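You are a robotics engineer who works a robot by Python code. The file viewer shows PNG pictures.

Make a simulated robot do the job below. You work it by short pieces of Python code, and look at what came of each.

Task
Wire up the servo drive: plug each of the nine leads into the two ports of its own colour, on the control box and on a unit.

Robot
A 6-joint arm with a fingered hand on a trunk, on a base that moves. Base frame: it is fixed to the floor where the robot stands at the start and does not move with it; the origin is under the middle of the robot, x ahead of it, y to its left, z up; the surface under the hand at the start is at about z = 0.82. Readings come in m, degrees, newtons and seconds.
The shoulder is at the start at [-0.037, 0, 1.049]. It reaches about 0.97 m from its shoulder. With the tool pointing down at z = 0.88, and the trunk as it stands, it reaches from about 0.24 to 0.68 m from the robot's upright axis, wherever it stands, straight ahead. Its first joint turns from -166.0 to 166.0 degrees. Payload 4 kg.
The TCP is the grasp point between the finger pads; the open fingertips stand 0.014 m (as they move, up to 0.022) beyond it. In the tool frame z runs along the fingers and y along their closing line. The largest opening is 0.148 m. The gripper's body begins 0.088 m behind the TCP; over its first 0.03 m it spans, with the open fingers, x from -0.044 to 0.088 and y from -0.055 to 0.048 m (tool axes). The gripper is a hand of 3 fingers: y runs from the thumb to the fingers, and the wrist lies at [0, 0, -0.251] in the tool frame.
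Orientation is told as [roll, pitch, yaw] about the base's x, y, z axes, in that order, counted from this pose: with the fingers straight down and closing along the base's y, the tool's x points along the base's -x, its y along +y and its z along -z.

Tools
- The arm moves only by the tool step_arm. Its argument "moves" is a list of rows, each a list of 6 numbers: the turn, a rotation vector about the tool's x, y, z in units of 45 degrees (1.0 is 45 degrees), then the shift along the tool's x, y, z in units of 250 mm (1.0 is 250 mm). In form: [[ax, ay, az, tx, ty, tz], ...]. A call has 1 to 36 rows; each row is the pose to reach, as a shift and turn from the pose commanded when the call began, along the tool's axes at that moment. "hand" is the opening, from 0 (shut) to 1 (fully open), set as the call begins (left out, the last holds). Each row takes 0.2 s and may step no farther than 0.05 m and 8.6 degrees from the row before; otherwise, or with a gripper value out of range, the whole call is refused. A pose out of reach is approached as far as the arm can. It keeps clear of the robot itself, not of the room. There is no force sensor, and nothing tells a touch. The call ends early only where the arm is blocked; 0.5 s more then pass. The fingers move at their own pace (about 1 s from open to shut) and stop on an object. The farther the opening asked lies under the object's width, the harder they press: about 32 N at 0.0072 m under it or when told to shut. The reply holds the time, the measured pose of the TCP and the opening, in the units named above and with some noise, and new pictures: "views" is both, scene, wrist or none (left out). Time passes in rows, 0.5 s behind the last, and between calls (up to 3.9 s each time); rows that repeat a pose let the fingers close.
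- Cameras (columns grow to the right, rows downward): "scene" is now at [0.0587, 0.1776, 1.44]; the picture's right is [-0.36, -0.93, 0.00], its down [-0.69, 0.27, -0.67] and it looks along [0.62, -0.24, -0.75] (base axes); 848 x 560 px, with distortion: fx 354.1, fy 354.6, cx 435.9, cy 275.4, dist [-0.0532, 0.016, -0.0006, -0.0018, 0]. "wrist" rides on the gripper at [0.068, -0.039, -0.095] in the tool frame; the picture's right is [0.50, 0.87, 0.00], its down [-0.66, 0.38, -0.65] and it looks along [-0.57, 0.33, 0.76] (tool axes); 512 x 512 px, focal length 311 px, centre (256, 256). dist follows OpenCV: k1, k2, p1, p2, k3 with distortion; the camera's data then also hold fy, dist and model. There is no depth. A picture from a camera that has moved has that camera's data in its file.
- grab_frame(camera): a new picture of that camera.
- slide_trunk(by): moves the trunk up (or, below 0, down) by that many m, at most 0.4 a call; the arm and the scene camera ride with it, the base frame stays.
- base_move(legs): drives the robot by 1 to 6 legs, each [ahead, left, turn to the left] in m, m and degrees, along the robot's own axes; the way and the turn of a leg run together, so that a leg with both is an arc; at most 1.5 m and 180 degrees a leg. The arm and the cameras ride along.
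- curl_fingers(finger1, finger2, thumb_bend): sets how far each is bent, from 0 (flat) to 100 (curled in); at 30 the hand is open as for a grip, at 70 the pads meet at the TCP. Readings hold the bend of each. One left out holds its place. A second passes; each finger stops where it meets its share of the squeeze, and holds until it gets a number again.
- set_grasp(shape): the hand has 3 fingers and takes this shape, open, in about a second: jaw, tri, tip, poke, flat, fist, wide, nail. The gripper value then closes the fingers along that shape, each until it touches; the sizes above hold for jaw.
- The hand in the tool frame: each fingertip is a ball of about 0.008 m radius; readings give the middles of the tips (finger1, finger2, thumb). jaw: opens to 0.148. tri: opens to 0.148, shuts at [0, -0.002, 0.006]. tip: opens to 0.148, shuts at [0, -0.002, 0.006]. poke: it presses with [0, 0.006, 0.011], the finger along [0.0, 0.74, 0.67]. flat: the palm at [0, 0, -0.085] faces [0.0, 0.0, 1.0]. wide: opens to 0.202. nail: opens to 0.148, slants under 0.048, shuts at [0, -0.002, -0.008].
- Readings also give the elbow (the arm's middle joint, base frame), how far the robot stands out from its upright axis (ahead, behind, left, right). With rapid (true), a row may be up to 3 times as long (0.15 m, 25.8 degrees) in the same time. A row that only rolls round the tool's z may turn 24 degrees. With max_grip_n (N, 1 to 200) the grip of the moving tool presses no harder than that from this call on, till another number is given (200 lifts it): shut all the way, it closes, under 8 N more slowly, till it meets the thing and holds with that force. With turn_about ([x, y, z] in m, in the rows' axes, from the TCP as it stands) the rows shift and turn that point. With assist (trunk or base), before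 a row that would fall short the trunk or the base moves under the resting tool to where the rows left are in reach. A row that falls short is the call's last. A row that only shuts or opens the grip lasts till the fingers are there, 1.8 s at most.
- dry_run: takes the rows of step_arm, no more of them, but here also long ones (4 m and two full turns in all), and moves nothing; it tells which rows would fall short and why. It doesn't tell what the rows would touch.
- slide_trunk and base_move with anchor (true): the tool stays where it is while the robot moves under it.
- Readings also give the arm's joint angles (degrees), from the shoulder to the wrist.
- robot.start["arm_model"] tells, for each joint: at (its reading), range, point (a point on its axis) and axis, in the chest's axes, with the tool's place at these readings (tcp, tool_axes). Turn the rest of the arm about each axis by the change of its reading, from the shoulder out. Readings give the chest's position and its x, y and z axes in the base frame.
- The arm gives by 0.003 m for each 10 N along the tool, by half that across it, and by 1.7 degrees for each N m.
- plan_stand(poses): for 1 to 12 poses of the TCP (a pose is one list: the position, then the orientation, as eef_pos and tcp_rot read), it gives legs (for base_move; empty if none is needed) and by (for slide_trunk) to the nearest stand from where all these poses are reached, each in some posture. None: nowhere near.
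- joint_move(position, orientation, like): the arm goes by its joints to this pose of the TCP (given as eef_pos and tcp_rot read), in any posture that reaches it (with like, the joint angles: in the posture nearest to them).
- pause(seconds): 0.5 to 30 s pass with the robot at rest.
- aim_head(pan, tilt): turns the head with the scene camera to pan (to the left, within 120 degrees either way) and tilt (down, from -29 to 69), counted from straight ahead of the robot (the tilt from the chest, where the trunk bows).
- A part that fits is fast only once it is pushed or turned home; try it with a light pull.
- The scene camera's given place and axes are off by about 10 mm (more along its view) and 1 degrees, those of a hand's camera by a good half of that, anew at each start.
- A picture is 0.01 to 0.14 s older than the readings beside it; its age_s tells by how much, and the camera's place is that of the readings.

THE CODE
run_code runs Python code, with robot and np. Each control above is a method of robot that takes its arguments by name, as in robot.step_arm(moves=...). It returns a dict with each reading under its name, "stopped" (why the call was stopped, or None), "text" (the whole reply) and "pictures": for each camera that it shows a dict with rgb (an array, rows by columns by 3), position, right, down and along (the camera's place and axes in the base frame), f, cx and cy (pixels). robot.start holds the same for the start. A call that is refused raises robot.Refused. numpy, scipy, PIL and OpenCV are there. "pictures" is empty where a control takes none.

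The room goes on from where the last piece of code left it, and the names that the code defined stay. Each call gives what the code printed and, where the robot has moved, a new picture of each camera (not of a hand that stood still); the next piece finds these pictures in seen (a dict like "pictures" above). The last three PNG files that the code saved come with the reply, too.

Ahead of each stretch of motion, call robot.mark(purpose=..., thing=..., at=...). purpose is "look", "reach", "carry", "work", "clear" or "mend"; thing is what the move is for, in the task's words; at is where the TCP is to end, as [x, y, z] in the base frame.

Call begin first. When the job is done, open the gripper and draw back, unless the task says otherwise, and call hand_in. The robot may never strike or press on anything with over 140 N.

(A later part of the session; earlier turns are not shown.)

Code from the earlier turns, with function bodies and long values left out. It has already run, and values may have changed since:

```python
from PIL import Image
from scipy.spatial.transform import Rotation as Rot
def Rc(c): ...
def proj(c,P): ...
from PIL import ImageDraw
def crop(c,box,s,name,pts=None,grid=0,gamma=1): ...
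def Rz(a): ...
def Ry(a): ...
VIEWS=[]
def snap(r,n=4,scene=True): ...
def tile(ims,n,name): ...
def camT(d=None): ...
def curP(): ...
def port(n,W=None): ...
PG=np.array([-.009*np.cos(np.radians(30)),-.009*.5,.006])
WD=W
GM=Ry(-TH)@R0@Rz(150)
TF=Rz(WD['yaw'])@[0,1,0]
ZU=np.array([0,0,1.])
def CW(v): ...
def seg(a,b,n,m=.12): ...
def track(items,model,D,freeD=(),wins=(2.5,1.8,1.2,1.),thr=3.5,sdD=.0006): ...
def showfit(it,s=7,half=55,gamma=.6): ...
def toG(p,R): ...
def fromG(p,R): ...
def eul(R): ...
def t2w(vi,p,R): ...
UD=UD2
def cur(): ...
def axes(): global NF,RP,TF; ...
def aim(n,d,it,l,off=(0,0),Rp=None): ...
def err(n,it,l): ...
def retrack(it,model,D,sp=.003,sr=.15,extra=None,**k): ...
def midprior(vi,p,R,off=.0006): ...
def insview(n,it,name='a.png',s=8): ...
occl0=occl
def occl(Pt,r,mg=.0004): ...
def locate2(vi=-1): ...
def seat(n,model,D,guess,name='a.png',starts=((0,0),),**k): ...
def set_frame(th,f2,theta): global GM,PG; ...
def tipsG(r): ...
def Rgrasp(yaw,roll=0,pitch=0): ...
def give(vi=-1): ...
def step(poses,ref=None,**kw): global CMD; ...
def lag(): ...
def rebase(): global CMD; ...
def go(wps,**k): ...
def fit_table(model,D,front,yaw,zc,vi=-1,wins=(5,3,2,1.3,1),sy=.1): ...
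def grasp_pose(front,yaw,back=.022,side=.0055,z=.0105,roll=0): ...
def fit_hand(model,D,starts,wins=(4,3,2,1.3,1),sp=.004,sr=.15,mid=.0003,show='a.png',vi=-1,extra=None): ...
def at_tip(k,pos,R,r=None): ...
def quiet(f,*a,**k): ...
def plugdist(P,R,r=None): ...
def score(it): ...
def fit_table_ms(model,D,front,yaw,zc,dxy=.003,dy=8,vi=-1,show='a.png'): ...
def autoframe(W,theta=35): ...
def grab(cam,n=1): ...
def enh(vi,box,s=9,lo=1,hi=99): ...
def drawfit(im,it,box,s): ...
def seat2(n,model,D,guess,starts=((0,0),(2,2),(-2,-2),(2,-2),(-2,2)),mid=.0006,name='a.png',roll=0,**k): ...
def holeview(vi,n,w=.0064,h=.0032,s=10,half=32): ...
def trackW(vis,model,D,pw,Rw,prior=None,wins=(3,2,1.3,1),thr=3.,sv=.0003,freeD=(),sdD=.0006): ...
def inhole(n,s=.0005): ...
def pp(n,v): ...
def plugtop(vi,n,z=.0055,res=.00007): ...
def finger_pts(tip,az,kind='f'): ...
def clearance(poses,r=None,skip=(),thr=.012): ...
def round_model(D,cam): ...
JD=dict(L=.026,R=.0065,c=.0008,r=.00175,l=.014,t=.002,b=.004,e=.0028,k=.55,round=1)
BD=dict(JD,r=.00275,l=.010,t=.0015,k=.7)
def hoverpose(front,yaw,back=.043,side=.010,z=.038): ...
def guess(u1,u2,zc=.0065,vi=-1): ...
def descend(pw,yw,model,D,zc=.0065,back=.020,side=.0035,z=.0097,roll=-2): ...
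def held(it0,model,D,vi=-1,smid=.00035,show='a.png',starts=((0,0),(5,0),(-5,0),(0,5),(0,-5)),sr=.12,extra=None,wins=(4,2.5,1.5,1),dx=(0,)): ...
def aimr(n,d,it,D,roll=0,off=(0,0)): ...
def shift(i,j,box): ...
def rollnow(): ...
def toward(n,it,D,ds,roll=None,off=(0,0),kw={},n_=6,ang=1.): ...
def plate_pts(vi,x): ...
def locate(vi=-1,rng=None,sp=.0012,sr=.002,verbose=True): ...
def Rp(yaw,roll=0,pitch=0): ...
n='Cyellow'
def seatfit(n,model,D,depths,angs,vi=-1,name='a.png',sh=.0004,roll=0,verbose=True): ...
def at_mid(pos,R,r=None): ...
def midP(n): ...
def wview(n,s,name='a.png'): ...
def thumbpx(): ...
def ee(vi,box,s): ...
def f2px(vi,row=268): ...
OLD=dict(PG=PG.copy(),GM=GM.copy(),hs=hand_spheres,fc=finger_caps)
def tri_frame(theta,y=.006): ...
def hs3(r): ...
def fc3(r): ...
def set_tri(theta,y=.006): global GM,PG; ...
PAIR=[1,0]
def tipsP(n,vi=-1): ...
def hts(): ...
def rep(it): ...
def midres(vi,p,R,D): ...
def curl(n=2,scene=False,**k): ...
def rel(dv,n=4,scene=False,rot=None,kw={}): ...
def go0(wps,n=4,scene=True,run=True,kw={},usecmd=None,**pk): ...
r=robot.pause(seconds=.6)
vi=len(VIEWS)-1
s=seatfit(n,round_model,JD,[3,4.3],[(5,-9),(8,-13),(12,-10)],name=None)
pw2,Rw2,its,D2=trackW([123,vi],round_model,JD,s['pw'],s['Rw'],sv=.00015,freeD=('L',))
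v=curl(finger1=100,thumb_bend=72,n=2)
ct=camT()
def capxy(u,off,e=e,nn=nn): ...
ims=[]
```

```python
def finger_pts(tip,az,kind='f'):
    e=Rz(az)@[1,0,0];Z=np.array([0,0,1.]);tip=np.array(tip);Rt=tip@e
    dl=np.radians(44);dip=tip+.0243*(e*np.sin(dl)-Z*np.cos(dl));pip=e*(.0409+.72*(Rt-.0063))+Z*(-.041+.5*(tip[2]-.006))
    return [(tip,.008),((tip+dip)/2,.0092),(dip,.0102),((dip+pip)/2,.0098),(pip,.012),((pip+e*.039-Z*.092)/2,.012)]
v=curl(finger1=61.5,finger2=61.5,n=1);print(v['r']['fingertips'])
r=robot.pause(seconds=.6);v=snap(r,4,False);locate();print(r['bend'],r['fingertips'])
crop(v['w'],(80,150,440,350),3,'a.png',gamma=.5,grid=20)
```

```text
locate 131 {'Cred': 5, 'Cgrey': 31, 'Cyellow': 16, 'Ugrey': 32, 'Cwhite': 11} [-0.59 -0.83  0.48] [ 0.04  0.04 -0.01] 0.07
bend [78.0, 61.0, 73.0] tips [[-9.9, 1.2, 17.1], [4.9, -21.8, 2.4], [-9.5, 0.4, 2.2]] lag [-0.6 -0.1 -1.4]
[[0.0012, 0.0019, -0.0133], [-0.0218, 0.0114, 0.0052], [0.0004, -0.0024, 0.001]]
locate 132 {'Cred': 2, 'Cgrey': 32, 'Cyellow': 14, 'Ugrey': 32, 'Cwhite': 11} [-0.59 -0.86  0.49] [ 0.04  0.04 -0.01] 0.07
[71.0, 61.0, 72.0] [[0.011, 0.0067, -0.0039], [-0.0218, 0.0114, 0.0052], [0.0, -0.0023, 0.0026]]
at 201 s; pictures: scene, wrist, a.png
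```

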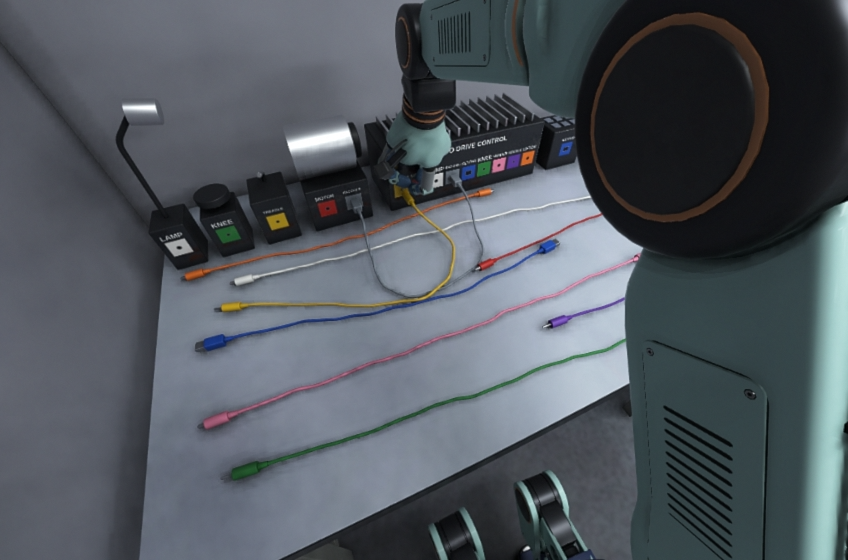

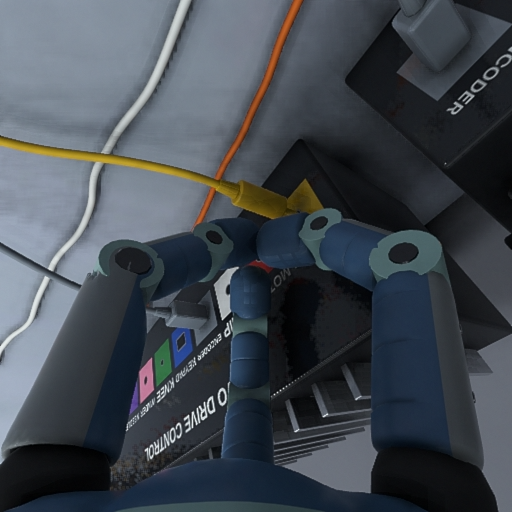

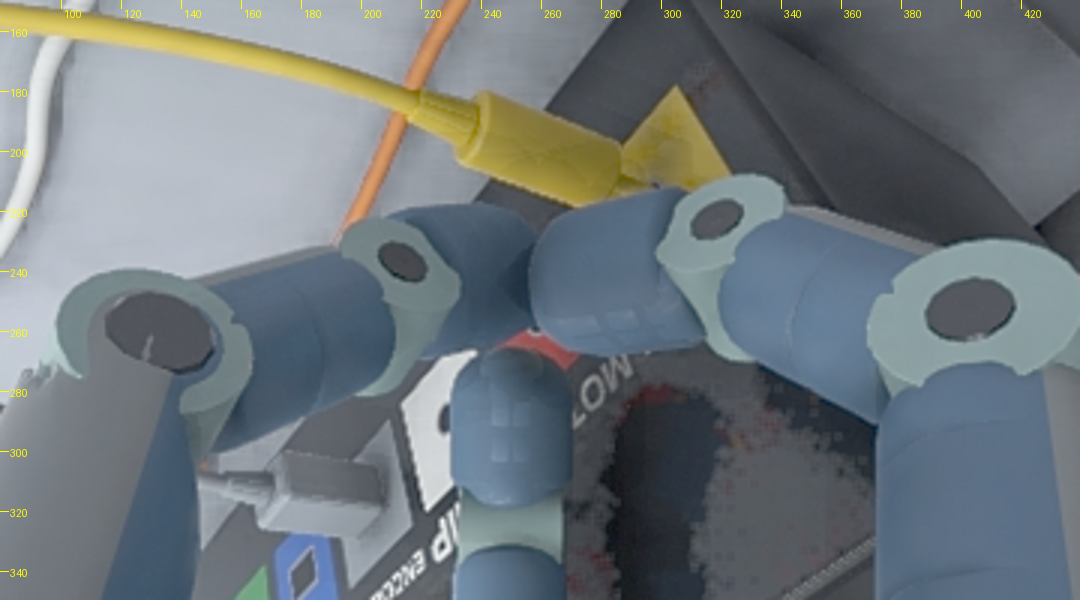

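```python
v=go([(pp(n,(-78,-5,58)),Rp(5))],scene=False,usecmd=False,n=1)
r=robot.set_grasp(shape='nail');v=snap(r,2,False);print(r.get('bend'),r['fingertips'])
P,R=curP();r=step([(P,R)],hand=0.0);v=snap(r,3,False);print(r['clock'],r.get('bend'),r['fingertips'],r['finger_gap'])
crop(v['w'],(80,150,440,400),3,'a.png',gamma=.5,grid=20)
```

```text
clearance mm: {}
4 rows; q min [-0.  6. 79.  3. 55. -9.] max [-0. 13. 86.  3. 56. -9.] err 0.0
locate 133 {'Cyellow': 8, 'Ugrey': 35, 'Ured': 7} [0.21 0.15 0.68] [-0.01  0.01  0.02] 0.1
miss mm [1.2 1.7 0.2] deg [-0.2  0.2  0. ] lag [ 0.5  1.6 -1.3] bend [61.0, 61.0, 72.0] tips [[6.0, 21.3, 2.8], [4.9, -21.8, 2.4], [-10.9, 0.7, -0.9]]
[31.0, 31.0, 32.0] [[0.07, 0.0406, 0.0057], [-0.0695, 0.0397, 0.007], [-0.001, -0.0813, 0.0058]]
208.8 [74.0, 74.0, 62.0] [[0.0069, 0.0028, -0.0074], [-0.0056, 0.0029, -0.0056], [-0.0004, -0.0096, -0.0085]] 0.0
at 209 s; pictures: scene, wrist, a.png
```

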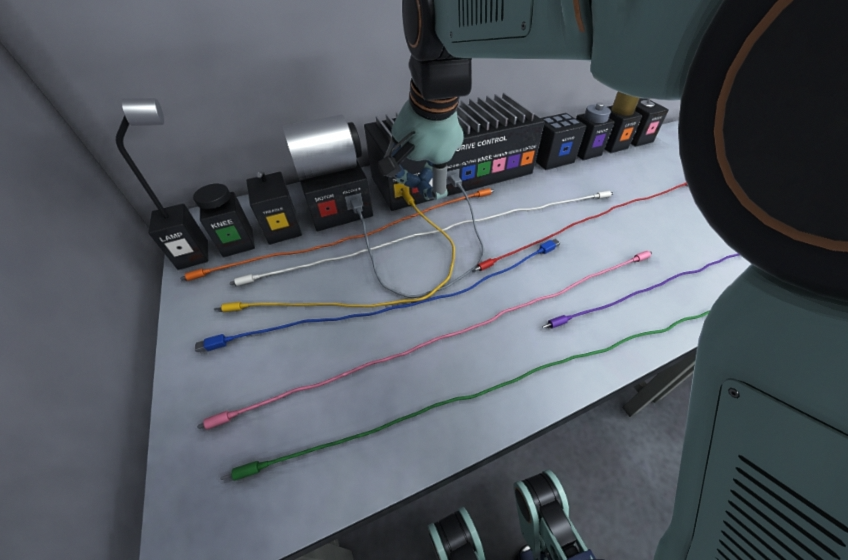

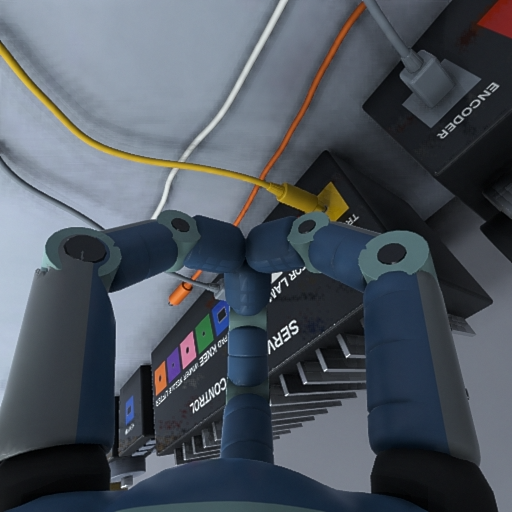

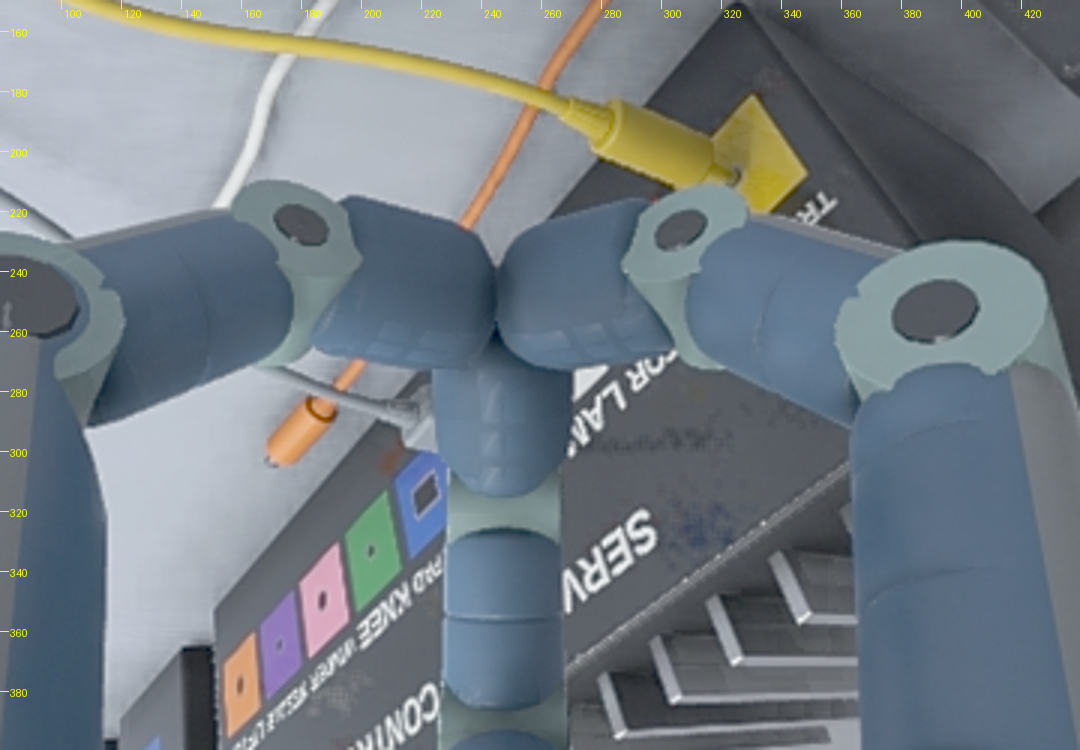

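```python
v=curl(finger1=61.5,finger2=61.5,n=1);print(v['r']['fingertips'])
set_tri(27,.006)
v=go([(pp(n,(-26,-5,22)),Rp(5))],scene=False,usecmd=False,n=6);print(v['r']['fingertips'])
s=seatfit(n,round_model,JD,[2.7],[(5,-7),(8,-10)],name=None)
tile([insview(n,s,None,s=6),crop(VIEWS[-1]['w'],(60,130,400,380),2.5,None,gamma=.5,grid=20)],2,'a.png')
```

```text
locate 136 {'Cyellow': 8, 'Cred': 22, 'Ugrey': 35, 'Ured': 7} [0.27 0.14 0.52] [-0.01  0.    0.05] 0.06
bend [61.0, 61.0, 64.0] tips [[6.2, 20.9, 2.3], [5.5, -21.6, 1.6], [-15.2, 0.8, 10.4]] lag [ 0.7  1.7 -1.6]
[[0.0209, 0.0126, 0.0057], [-0.0216, 0.0117, 0.0062], [0.0008, -0.0052, -0.0086]]
clearance mm: {'unit': (7.9, 'f2dip', 3)}
4 rows; q min [ -1.   7.  86.   3.  41. -11.] max [-0. 10. 88.  5. 55. -9.] err 0.0
locate 137 {'Cred': 12, 'Cgrey': 22, 'Cyellow': 18, 'Ugrey': 31, 'Cwhite': 11} [ 0.43 -0.26  0.07] [ 0.04  0.08 -0.04] 0.09
miss mm [-0.1  0.2  0.2] deg [ 0.2  0.  -0. ] lag [ 0.5  1.7 -1.4] bend [61.0, 61.0, 64.0] tips [[5.7, 20.9, 3.3], [6.6, -21.5, 2.2], [-16.6, 0.8, 7.9]]
[[0.0209, 0.0126, 0.0057], [-0.0215, 0.0129, 0.0071], [0.0008, -0.0052, -0.0086]]
score 51 med 0.22 depth 1.3 ang [ 0.  -4.7  4.6] rear [-38.   -2.9  -3.2] hole [ 0.1 -0.1]
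score 47 med 0.23 depth 1.7 ang [ 0.2 -7.7  6.8] rear [-37.2  -4.2  -5.1] hole [0.2 0. ]
tips [[-22.2, 16.5, 25.6], [-17.6, -25.7, 24.3], [-42.7, -5.5, 30.1]]
at 211 s; pictures: scene, wrist, a.png
```

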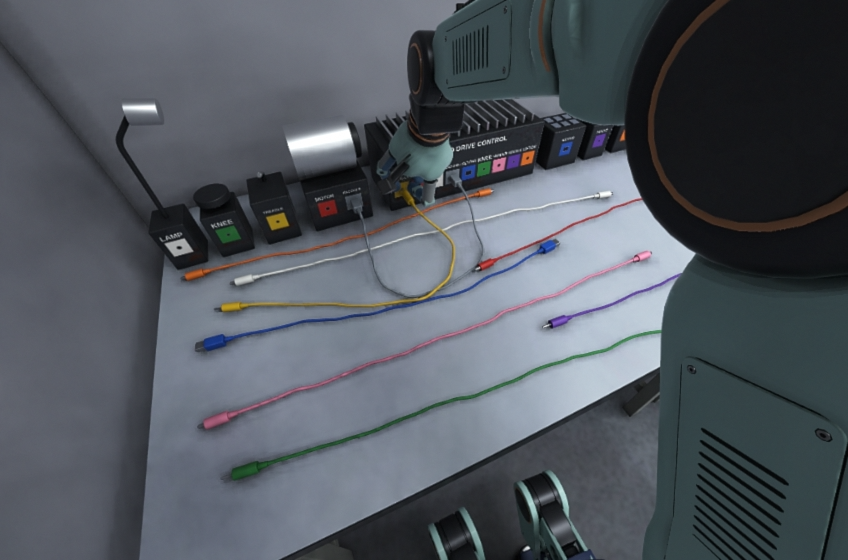

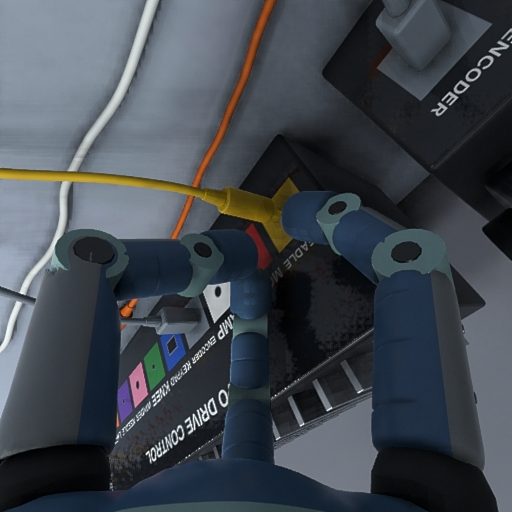

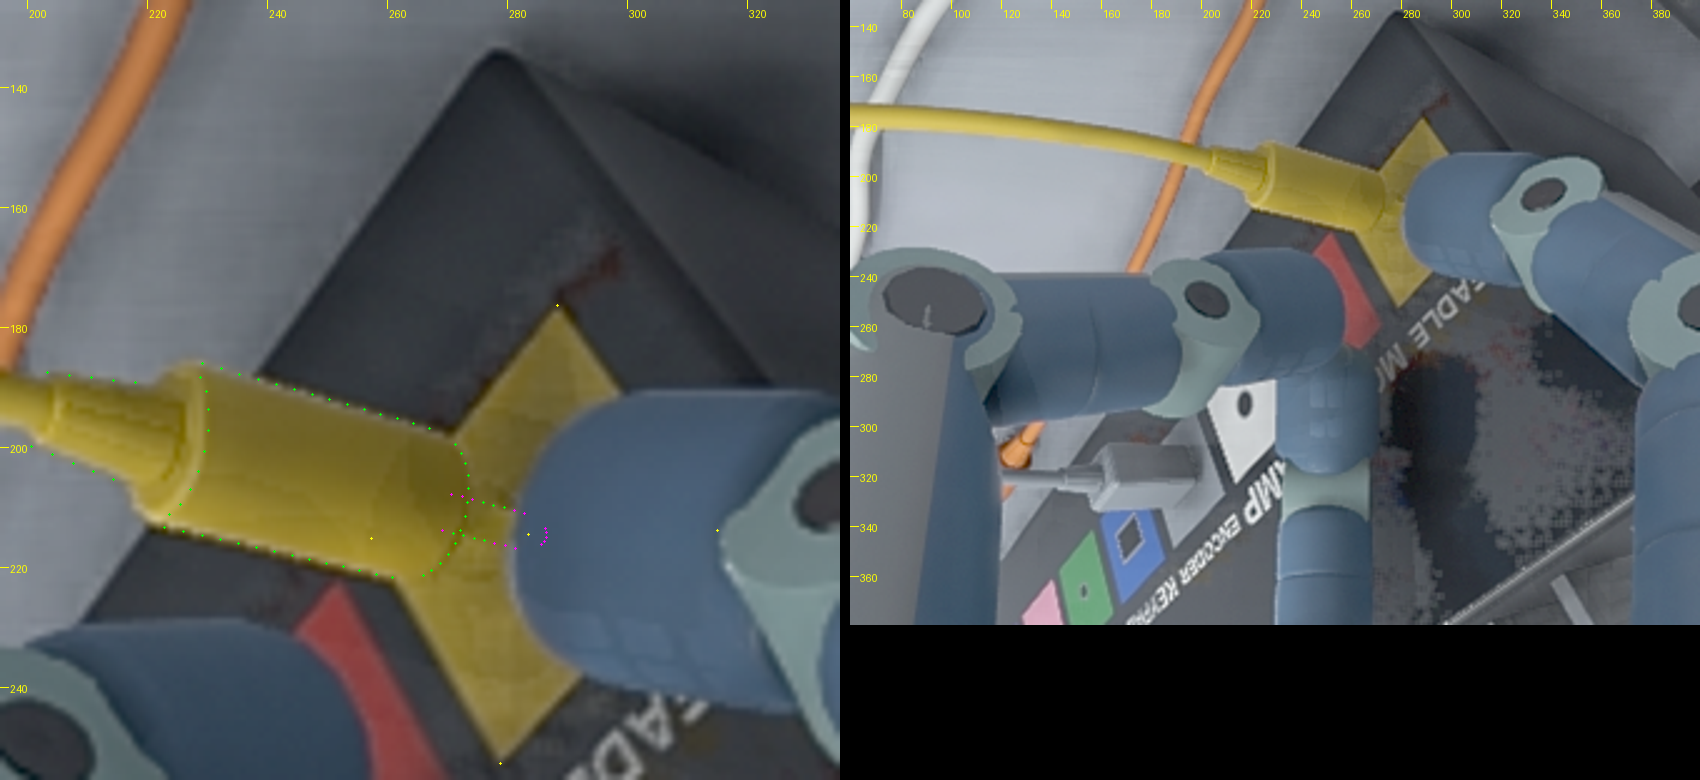

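```python
def round_model(D,cam):
    L,R,c,r,l,t,b,e=[D[k] for k in'LRcrltbe'];rho=np.hypot(cam[1],cam[2]);a0=np.arctan2(cam[2],cam[1]);E=[]
    def cir(x,rad,A):
        return np.c_[np.full(len(A),x),rad*np.cos(A),rad*np.sin(A)],np.c_[np.zeros(len(A)),-np.sin(A),np.cos(A)]
    def pt(x,rad,s): a=a0+s*np.arccos(rad/rho);return (x,rad*np.cos(a),rad*np.sin(a))
    hid=min(l-t-.002,max(.001,(R-r)*max(0,-cam[0])/rho+.0007))
    for s in(-1,1):
        E+=[seg(pt(-L+c,R,s),pt(-c,R,s),16,.04),seg(pt(hid,r,s),pt(l-t,r,s),6,.05)]
    E+=[cir(-c*.4,R-c*.35,a0+np.radians(np.linspace(-72,72,13))),cir(-L+D.get('ci',c*.8),R-c*.15,a0+np.radians(np.linspace(-66,66,11))),cir(l,r*D['k'],a0+np.radians(np.linspace(-55,55,5)))]
    if cam[0]<-L-.02:
        for s in(-1,1): E+=[cir(-L+c*.45,R-c*.35,a0+s*np.radians(np.linspace(98,128,4)))]
    else:
        for s in(-1,1): E+=[cir(-L+c*.45,R-c*.35,a0+s*np.radians(np.linspace(80,88,4)))]
    return np.concatenate([x[0] for x in E]),np.concatenate([x[1] for x in E])
locate(135);JD['ci']=.0006
pw2,Rw2,its,D2=trackW([123,129,135,137],round_model,JD,pw2,Rw2,sv=.00015,freeD=('L','R','ci'))
print('front',((pw2-port(n))@RP*1000).round(1),'tip',((pw2+Rw2[:,0]*JD['l']-port(n))@RP*1000).round(1),'rear',((pw2-Rw2[:,0]*D2['L']-port(n))@RP*1000).round(1),eul(RP.T@Rw2),[round(score(i)) for i in its],[round(D2[k]*1000,2) for k in('L','R','ci')])
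for i in (123,129,135,137): seatfit(n,round_model,D2,[2.7],[(5,-7),(8,-10)],vi=i,name=None,verbose=False)
tile([showfit(i,s=6,half=50) for i in its],2,'a.png')
```

```text
locate 135 {'Cyellow': 16, 'Ugrey': 35, 'Ured': 7} [0.29 0.13 0.56] [-0.01  0.01  0.02] 0.06
front [-10.5  -1.5  -1.9] tip [ 2.7 -0.1 -0.4] rear [-36.4  -4.3  -4.9] [ 0.3 -6.5  6.1] [62, 60, 59, 53] [np.float64(26.18), np.float64(6.48), np.float64(0.36)]
score 63 med 0.16 depth 3.1 ang [ -0.6 -11.5   8.5] rear [-35.2  -5.4  -7.3] hole [-0.2 -0.1]
tips [[-98.4, -4.7, 66.9], [-61.8, -24.2, 30.5], [-58.2, 10.6, 29.4]]
score 61 med 0.19 depth 2.4 ang [-0.1 -6.9  6. ] rear [-36.6  -3.9  -4.5] hole [-0.1  0. ]
tips [[-58.8, -28.4, 69.8], [-22.1, -29.5, 27.5], [-43.1, -9.3, 26.0]]
score 59 med 0.20 depth 2.1 ang [-0.1 -6.1  6. ] rear [-37.1  -3.9  -4. ] hole [-0.1 -0. ]
tips [[-84.3, 3.0, 69.8], [-82.6, -9.4, 68.1], [-95.8, -5.4, 67.1]]
score 53 med 0.29 depth 2.2 ang [-0.1 -6.5  6.1] rear [-36.9  -3.8  -4.3] hole [ 0.2 -0.1]
tips [[-22.2, 16.5, 25.6], [-17.6, -25.7, 24.3], [-42.7, -5.5, 30.1]]
at 211 s; pictures: a.png
```

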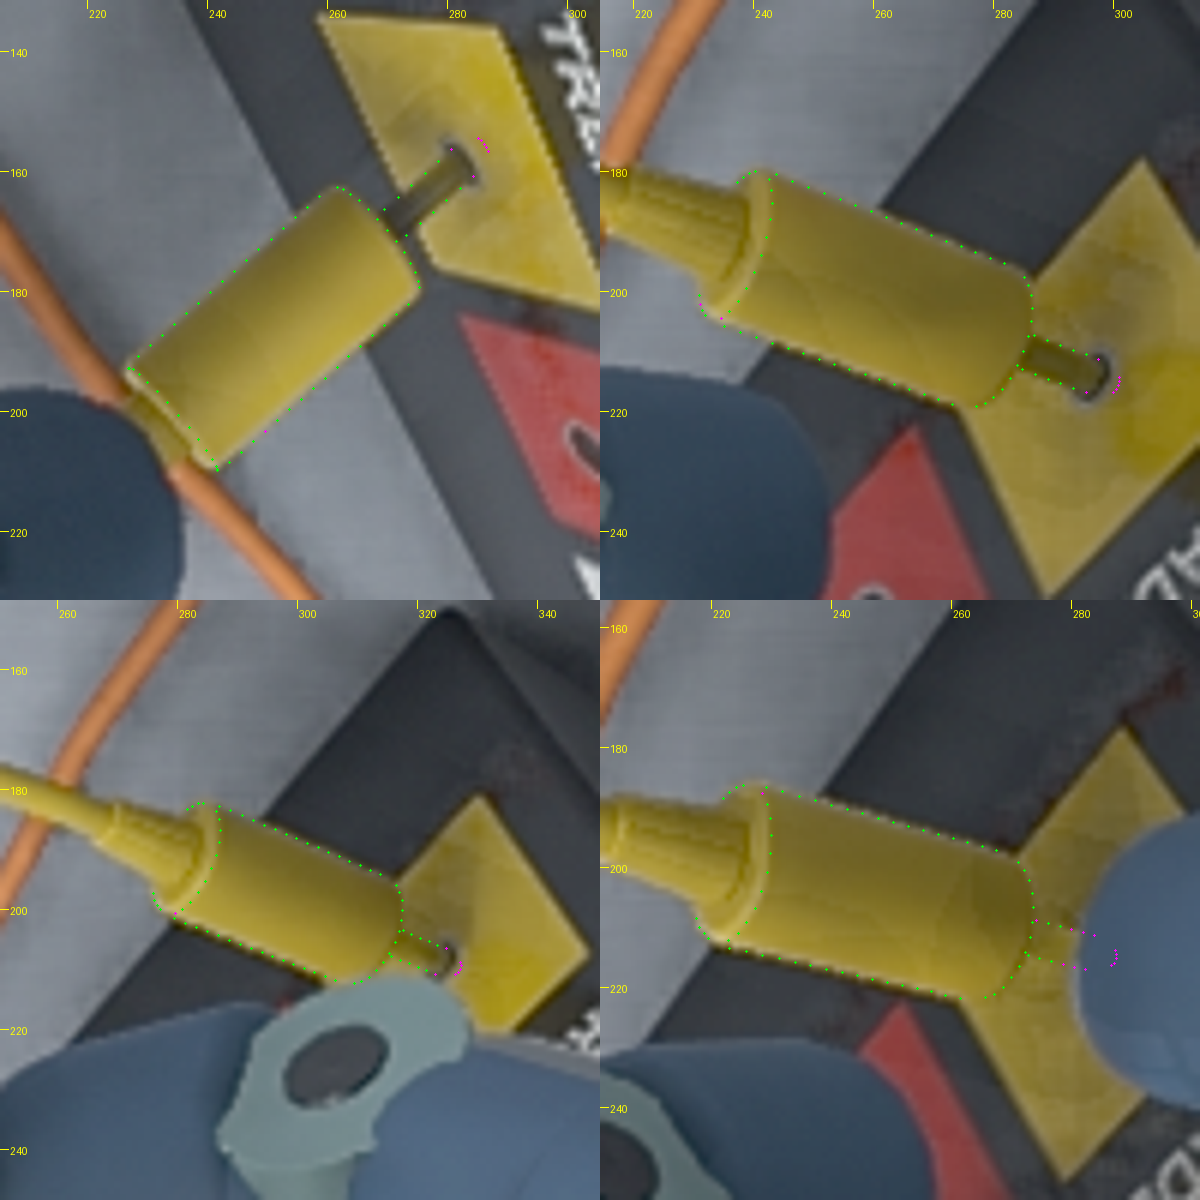

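```python
JD.update(ci=.0004,R=.0065)
TH=VIEWS[-1]['r']['fingertips'][2];ims=[]
for th in (27,32,36):
    pg,gm=tri_frame(th,.0065);rr=dict(fingertips=[[.0127,.0065,.006],[-.0127,.0065,.006],TH]);tg=gm@(np.array(TH)-pg)
    p=pg+gm.T@[.0262+.0065+tg[0],0,-.002];R=gm.T;Pm,_=round_model(JD,R.T@(ct['position']-p));Pm=p+Pm@R.T;oc=occl0(Pm,rr);u=proj(ct,Pm)
    U,V=np.meshgrid(np.arange(170,400,1.),np.arange(150,330,1.));D_=np.c_[(U.ravel()-256)/ct['f'],(V.ravel()-256)/ct['f'],np.ones(U.size)]@Rc(ct).T
    M=occl0(ct['position']+D_*.16,rr).reshape(U.shape);im=Image.fromarray(np.uint8(np.where(M,70,200))).convert('RGB').resize((690,540));d=ImageDraw.Draw(im)
    for a,o in zip(u,oc): d.ellipse([(a[0]-170)*3-2,(a[1]-150)*3-2,(a[0]-170)*3+2,(a[1]-150)*3+2],fill=(255,0,0) if o else (0,160,0))
    for a,b in [(1,1),(1,-1),(-1,1),(-1,-1)]:
        q=proj(ct,p+gm.T@[.017,a*.01466,b*.01466]);d.ellipse([(q[0]-170)*3-4,(q[1]-150)*3-4,(q[0]-170)*3+4,(q[1]-150)*3+4],fill=(255,200,0))
    ims.append(im);C,rad,nm=hs3(rr);G=(C-pg)@gm.T;k=np.argsort(-(G[:,0]+rad))[:4]
    print(th,'thumb in G',(tg*1000).round(1),'front',round(26.2+6.5+tg[0]*1000,1),[(nm[j],round((G[j,0]+rad[j])*1000,1)) for j in k],'lowest thumb parts',[(nm[j],round((G[j,2]-rad[j])*1000,1)) for j in range(12,17)])
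tile(ims,2,'a.png')
e_=Rz(-90)@[1,0,0];nn_=np.array([1.,0,0]);print('thumb pip',capxy((87,249),.009,e_,nn_),'dip',capxy((202,249),.009,e_,nn_))
```

```text
27 thumb in G [-17.1   0.8   7.7] front 15.6 [('f1dip', np.float64(9.8)), ('f2dip', np.float64(9.8)), ('f2dist', np.float64(9.0)), ('f1dist', np.float64(9.0))] lowest thumb parts [('thtip', np.float64(-0.3)), ('thdist', np.float64(2.5)), ('thdip', np.float64(5.4)), ('thmid', np.float64(11.6)), ('thpip', np.float64(15.2))]
32 thumb in G [-17.7   0.8   6.2] front 15.0 [('f1dist', np.float64(8.1)), ('f2dist', np.float64(8.1)), ('f1dip', np.float64(8.1)), ('f2dip', np.float64(8.1))] lowest thumb parts [('thtip', np.float64(-1.8)), ('thdist', np.float64(-0.1)), ('thdip', np.float64(1.9)), ('thmid', np.float64(6.9)), ('thpip', np.float64(9.4))]
36 thumb in G [-18.    0.8   4.9] front 14.7 [('f1tip', np.float64(8.0)), ('f2tip', np.float64(8.0)), ('f2dist', np.float64(7.5)), ('f1dist', np.float64(7.5))] lowest thumb parts [('thtip', np.float64(-3.1)), ('thdist', np.float64(-2.2)), ('thdip', np.float64(-1.0)), ('thmid', np.float64(3.0)), ('thpip', np.float64(4.5))]
thumb pip [ 52.  -41.1] dip [ 22.3 -23.1]
at 211 s; pictures: a.png
```

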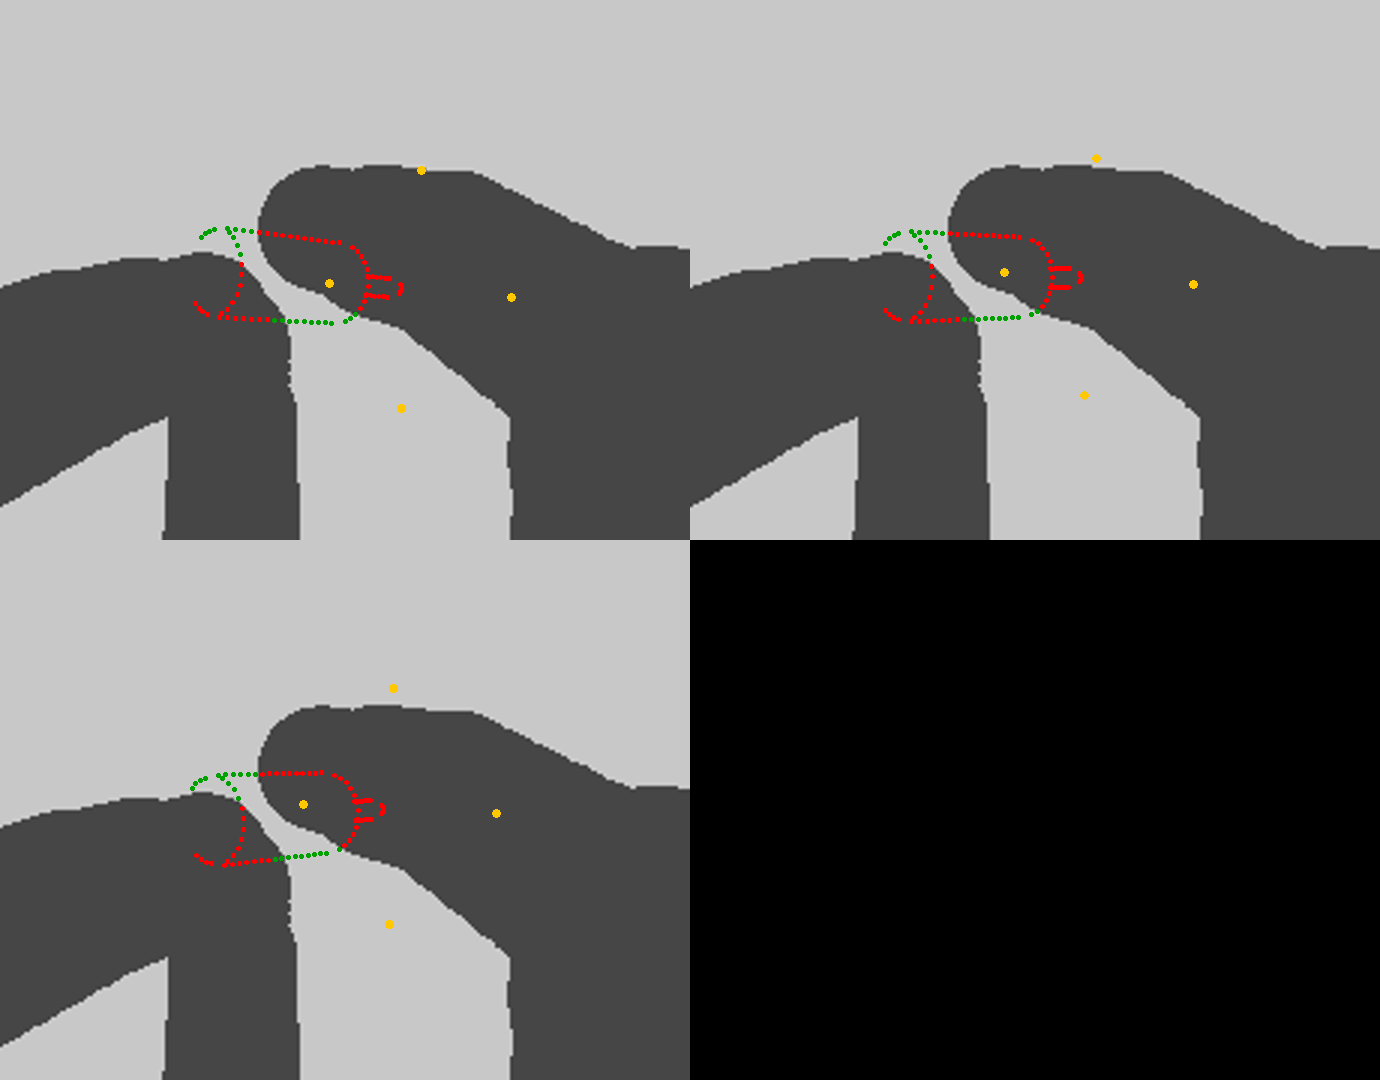

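```python
set_tri(33,.0065)
_fp=finger_pts
def finger_pts(tip,az,kind='f'):
    if az==-90:
        tip=np.array(tip);d=tip-[.0008,-.0052,-.0086];dip=np.array([0,-.0223,-.0231])+d*.85;pip=np.array([0,-.052,-.0411])+d*.6
        return [(tip,.008),((tip+dip)/2,.009),(dip,.0095),((dip+pip)/2,.009),(pip,.0105),((pip+np.array([0,-.039,-.092]))/2,.011)]
    return _fp(tip,az)
def wview(n,s,name='a.png'):
    im=crop(VIEWS[s['vi']]['w'],(195,180,335,300),7,None,gamma=.55,grid=20);drawfit(im,s,(195,180),7);d=ImageDraw.Draw(im);c=CW(VIEWS[s['vi']])
    for a,b in[(0,0),(1,1),(1,-1),(-1,1),(-1,-1)]:
        u=proj(c,port(n)+WD['h']*(a*TF+b*ZU));X,Y=(u[0]+.5-195)*7,(u[1]+.5-180)*7;d.ellipse([X-2,Y-2,X+2,Y+2],fill=(255,255,0))
    im.save(name)
v=go([(pp(n,(-26.5,-3.2,8)),Rp(6)),(pp(n,(-25.8,-2.8,-1.5)),Rp(6))],vmax=.012,scene=False,usecmd=False,n=6,kw=dict(max_grip_n=16))
s=seatfit(n,round_model,JD,[2.5],[(6,-6.5),(8,-10),(4,-4)],name=None);rep(s);wview(n,s)
```

```text
clearance mm: {'unit': (7.0, 'f2dip', 0)}
5 rows; q min [  0.   8.  90.   6.  28. -18.] max [  0.  10.  97.  11.  39. -12.] err 0.0
locate 138 {'Cred': 3, 'Cgrey': 34, 'Cyellow': 10, 'Ugrey': 23, 'Cwhite': 20} [ 0.32  0.71 -0.23] [ 0.06  0.05 -0.01] 0.09
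miss mm [ 0.  -1.1  0.7] deg [-0.1 -0.1  0.1] lag [ 0.5  0.7 -0.7] bend [61.0, 61.0, 64.0] tips [[5.0, 20.9, 3.6], [6.0, -21.5, 2.6], [-17.8, 0.8, 5.9]]
score 42 med 0.13 depth 1.4 ang [ 0.1 -9.   5. ] rear [-37.5  -3.   -5.9] hole [0.3 0.1]
score 40 med 0.17 depth 1.5 ang [ 0.5 -9.1  5.2] rear [-37.4  -3.1  -6. ] hole [0.3 0. ]
score 33 med 0.09 depth 4.2 ang [ 0.  -7.4  3.7] rear [-35.   -2.1  -4.7] hole [ 0.1 -0.1]
tips [[-23.1, 17.4, 2.8], [-17.6, -24.6, 1.9], [-43.5, -5.0, 5.1]]
138 G [14.3  1.6 -1.1] [ 0.3 -8.9 -1.1] n 49 sc 42 med 0.13 f1,f2,th in plug [[-8.8, 19.1, 6.0], [-7.2, -23.3, 4.9], [-30.6, -1.4, 11.8]]
at 212 s; pictures: scene, wrist, a.png
```

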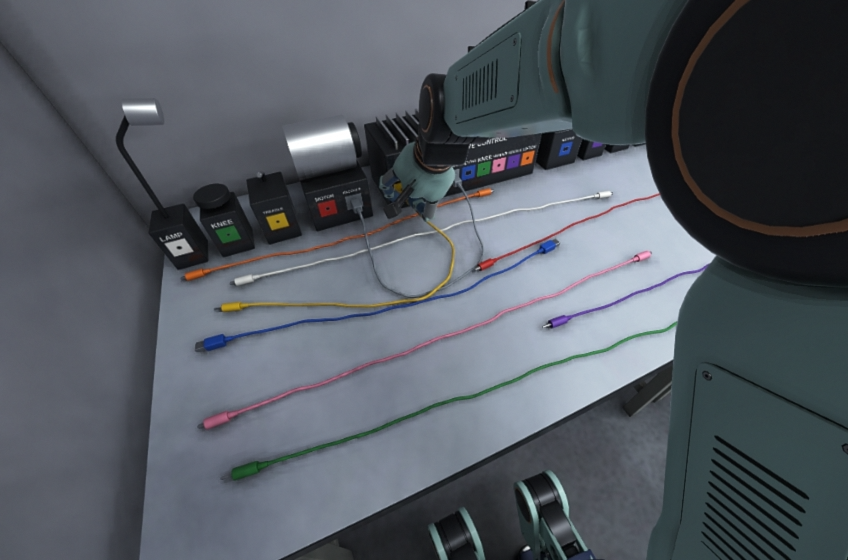

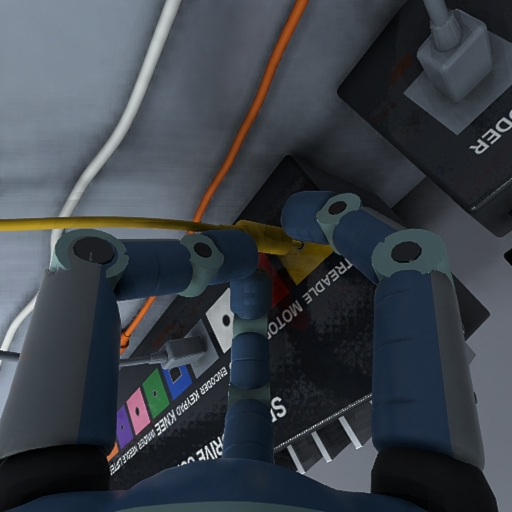

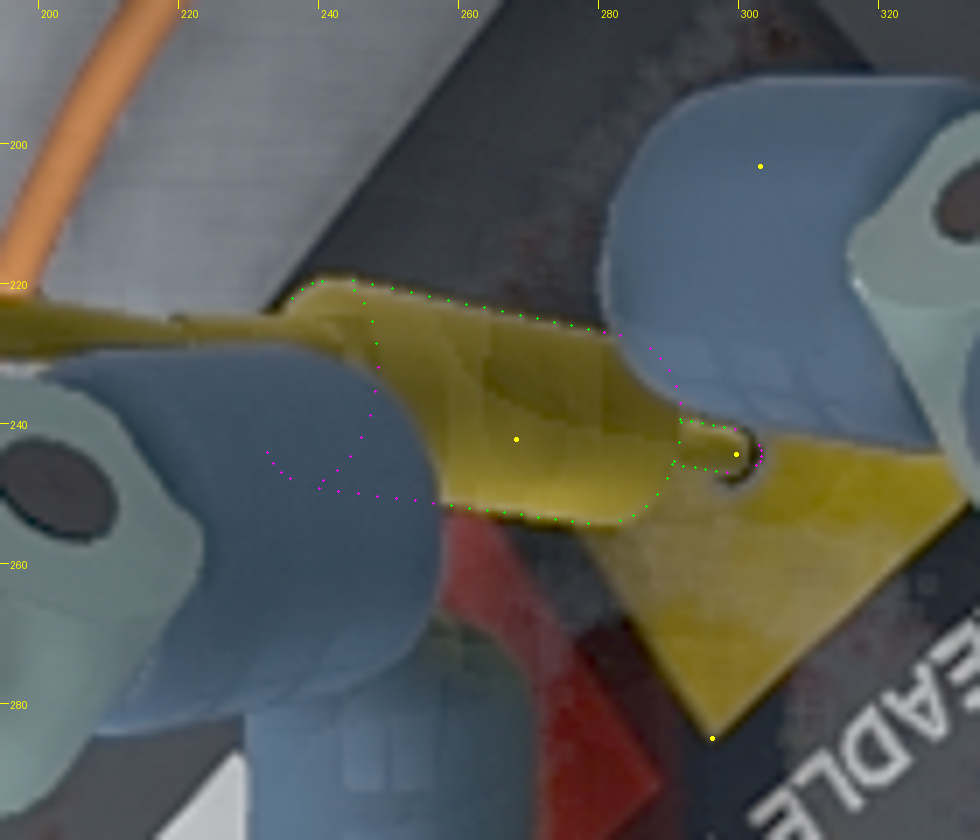

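```python
P,R=curP();R1=RP@Rz(6)@Ry(6)@GM
r=step([(P+RP@[0,.0008,-.001],RP@Rz(6)@Ry(3)@GM),(P+RP@[.0003,.0015,-.0022],R1)]);v=snap(r,2,False);locate()
v=curl(finger1=69,finger2=69,n=6)
s=seatfit(n,round_model,JD,[0,1.5,3],[(6,-6.5),(8,-10),(4,-4),(4,-12)],name=None,sh=.001);rep(s);wview(n,s)
```

```text
locate 139 {'Cred': 6, 'Cgrey': 33, 'Cyellow': 12, 'Ugrey': 20, 'Cwhite': 21} [ 0.57 -0.74 -0.4 ] [ 0.07 -0.01  0.09] 0.1
locate 140 {'Cred': 12, 'Cgrey': 33, 'Cyellow': 5, 'Ugrey': 19, 'Cwhite': 17} [ 0.5  -0.72 -0.51] [ 0.06 -0.01  0.07] 0.09
bend [68.0, 66.0, 64.0] tips [[-0.7, 11.2, -2.4], [0.2, -12.0, -1.9], [-17.8, 0.8, 5.9]] lag [ 0.5  0.3 -0.8]
score 10 med 0.21 depth 2.2 ang [ 0.1 -2.8  3.1] rear [-37.2  -1.9  -2. ] hole [ 0.1 -0.2]
score 10 med 0.27 depth 2.8 ang [ -0.4 -10.2   6. ] rear [-36.   -2.5  -7.8] hole [ 1.3 -1.3]
score 9 med 0.13 depth 3.1 ang [ 0.1 -4.8  5.3] rear [-36.2  -3.3  -3.4] hole [ 0.  -0.3]
tips [[-27.6, 8.2, -5.4], [-24.2, -14.8, -5.0], [-42.5, -3.8, 4.6]]
140 G [14.2  0.8  3.9] [ 0.5 -8.8 -3.1] n 15 sc 10 med 0.21 f1,f2,th in plug [[-16.2, 9.6, -3.9], [-14.0, -13.6, -3.6], [-31.2, -1.6, 6.9]]
at 215 s; pictures: scene, wrist, a.png
```

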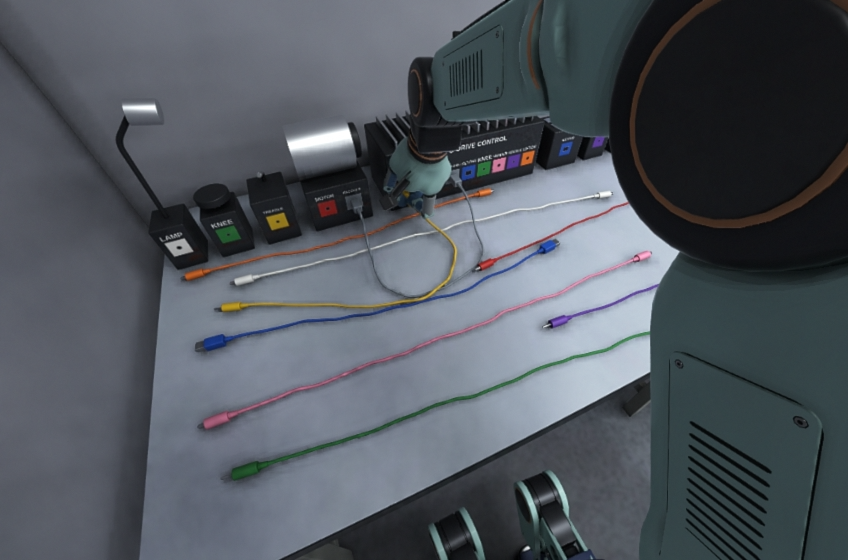

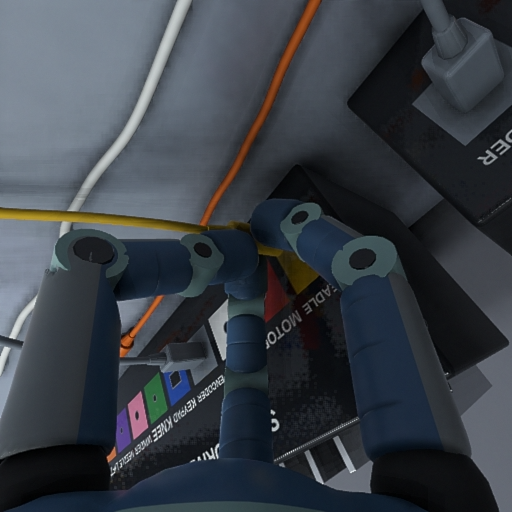

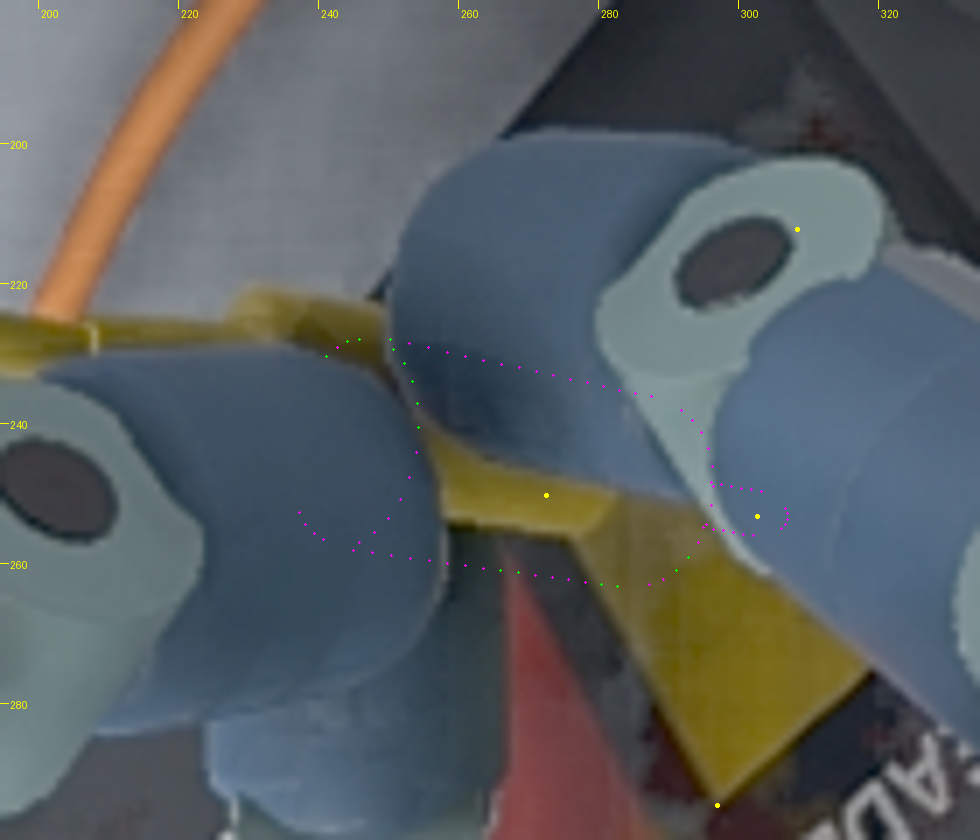

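```python
def held3(model,D,starts,vi=-1,smid=.0004,syaw=3.,pitch=None,sz=.004,wins=(3,2,1.3,1),top=3,extra=None,yaw=0):
    """starts: (front x, z, pitch) in mm/deg in the grip frame"""
    vi%=len(VIEWS);B=[];T=tipsG(VIEWS[vi]['r'])/1000;m=T[PAIR].mean(0)
    for x,z,pt in starts:
        RG=Rz(yaw)@Ry(pt);p,R=fromG(np.array([x/1000,m[1],z/1000]),RG)
        def prior(a,S,p=p,R=R):
            g,Q=toG(a,S);ax=Q[:,0];rv=Rot.from_matrix(R.T@S).as_rotvec()
            r=np.r_[(a-p)/sz,rv[0]/(.01 if D.get('round') else .06),midres(vi,a,S,D)/smid,(np.degrees(np.arctan2(ax[1],ax[0]))-yaw)/syaw,rv[1]/.15]
            if pitch is not None: r=np.r_[r,(np.degrees(-np.arcsin(ax[2]))-pitch[0])/pitch[1]]
            return np.r_[r,extra(a,S)] if extra else r
        it=dict(vi=vi,p=p,R=R,prior=prior);track([it],model,D,wins=wins);it['sc']=score(it)-.5*np.sum(prior(it['p'],it['R'])[3:]**2);B.append(it)
    B.sort(key=lambda i:-i['sc'])
    for it in B[:top]: rep(it)
    return B[0]
it=held3(round_model,JD,[(x,z,p) for x in (7,9.5,12) for z in (-3,-1,1,3) for p in (-6,-14)]);err(n,it,JD['l']);wview(n,it)
s139=seatfit(n,round_model,JD,[0,1.5,3],[(6,-6.5),(8,-10),(4,-4),(4,-12)],name=None,sh=.001,vi=139,verbose=False);rep(s139)
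```

```text
140 G [11.7  0.5 -1.2] [ -0.9 -14.1   3.9] n 20 sc 16 med 0.19 f1,f2,th in plug [[-11.6, 11.5, 1.8], [-12.1, -11.7, 2.1], [-26.8, 2.1, 14.1]]
140 G [11.5 -0.7 -2.5] [ 0.2 -8.3 -1.5] n 19 sc 15 med 0.18 f1,f2,th in plug [[-12.4, 11.6, 1.9], [-10.8, -11.6, 2.3], [-27.8, 0.8, 12.6]]
140 G [12.4 -0.1 -1.7] [ -0.3 -11.5   1.2] n 18 sc 13 med 0.25 f1,f2,th in plug [[-12.7, 11.6, 1.9], [-12.2, -11.6, 2.2], [-28.0, 1.5, 13.5]]
tip vs Cyellow (in, left, up) mm [-1.    1.13 -3.6 ] angles [-0.7 -8.1  9.9]
score 44 med 0.09 depth 0.8 ang [ 0.3 -5.6  1.7] rear [-38.6  -0.9  -4.1] hole [ 0.3 -0.2]
tips [[-22.4, 18.7, 0.4], [-17.0, -23.4, -0.6], [-42.5, -3.7, 5.1]]
139 G [12.9  1.2  2.5] [  0.9 -11.6  -4.4] n 49 sc 44 med 0.09 f1,f2,th in plug [[-9.0, 19.1, 2.7], [-5.0, -23.1, 1.5], [-29.2, -2.6, 9.6]]
at 215 s; pictures: a.png
```

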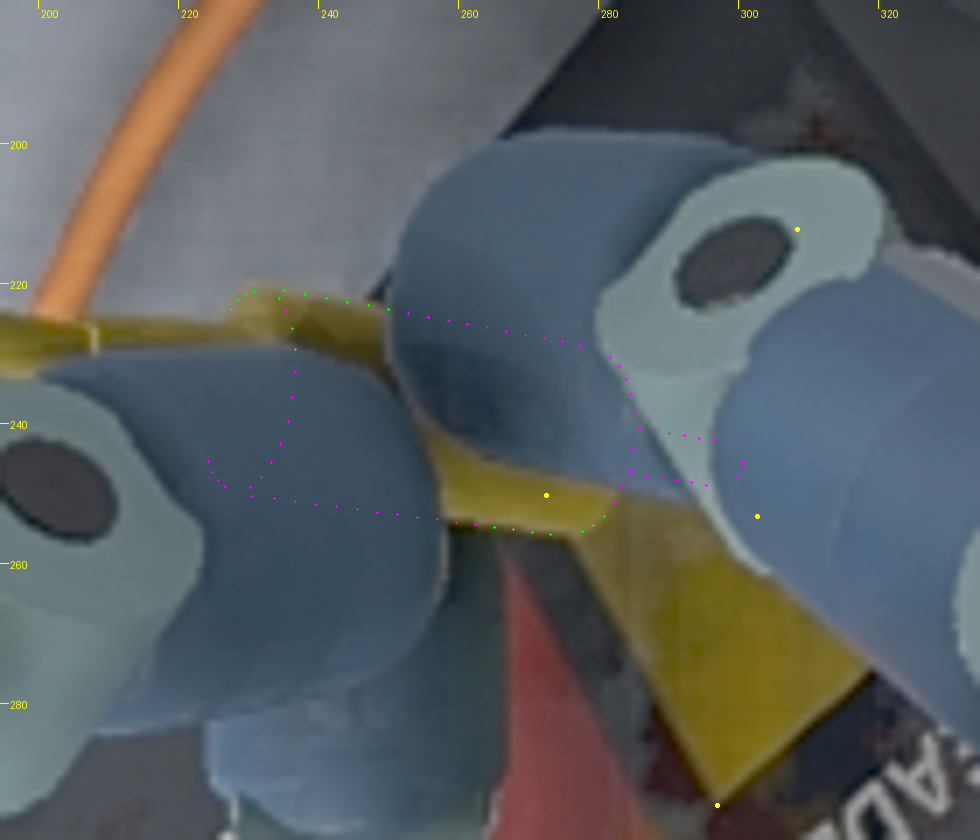

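```python
import inspect
print(JD,BD,UD,PG,GM)
r=VIEWS[-1]['r'];print(r)
w=grab('wrist',6);s=grab('scene',4)
Image.fromarray(w['rgb']).resize((1024,1024),Image.LANCZOS).save('a.png');Image.fromarray(s['rgb']).resize((1696,1120),Image.LANCZOS).save('b.png')
```

```text
{'L': 0.0262, 'R': 0.0065, 'c': 0.00075, 'r': 0.0016, 'l': 0.0134, 't': 0.002, 'b': 0.0042, 'e': 0.0027, 'k': 0.55, 'round': 1, 'ci': 0.0004} {'L': 0.0264, 'R': 0.0065, 'c': 0.00075, 'r': 0.00272, 'l': 0.0087, 't': 0.0015, 'b': 0.0042, 'e': 0.0027, 'k': 0.7, 'round': 1} {'L': np.float64(0.026418353233820763), 'W': np.float64(0.014622038874228633), 'H': np.float64(0.011075199398315472), 'c': np.float64(0.0007937598076697046), 'l': np.float64(0.012793463331083174), 'w': np.float64(0.011816919218261219), 'h': np.float64(0.007616314458530412), 't': np.float64(0.0012618141537937436), 'u': np.float64(0.0003261081709214554)} [0.     0.0065 0.006 ] [[ 0.      0.8387  0.5446]
 [ 1.      0.      0.    ]
 [ 0.      0.5446 -0.8387]]
{'stopped': None, 'clock': 214.5, 'eef_pos': [0.7838, 0.0972, 0.8653], 'tcp_rot': [27.0, -0.2, -81.4], 'finger_gap': 0.006, 'shape': 'fingers', 'bend': [68.0, 66.0, 64.0], 'fingertips': [[0.0112, 0.0046, 0.0076], [-0.012, 0.0056, 0.0077], [0.0008, -0.0052, -0.0086]], 'joint angles': [-0.3, 11.4, 0.0, 90.8, 6.1, 37.4, -12.8], 'elbow': [0.3416, 0.0785, 1.2098], 'trunk travel left (down, up)': [-0.04, 0.277], 'robot x, y, heading': [0.1661, 0.079, -0.2], 'stands out': [0.641, 0.313, 0.356, 0.26], 'chest position': [0.1214, 0.0821, 0.8917], 'chest axes': [[0.971, -0.0056, -0.2391], [0.0057, 1.0, 0.0], [0.2391, -0.0014, 0.971]], 'head pan, tilt': [-21.4, 48.2]}
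at 215 s; pictures: a.png, b.png
```

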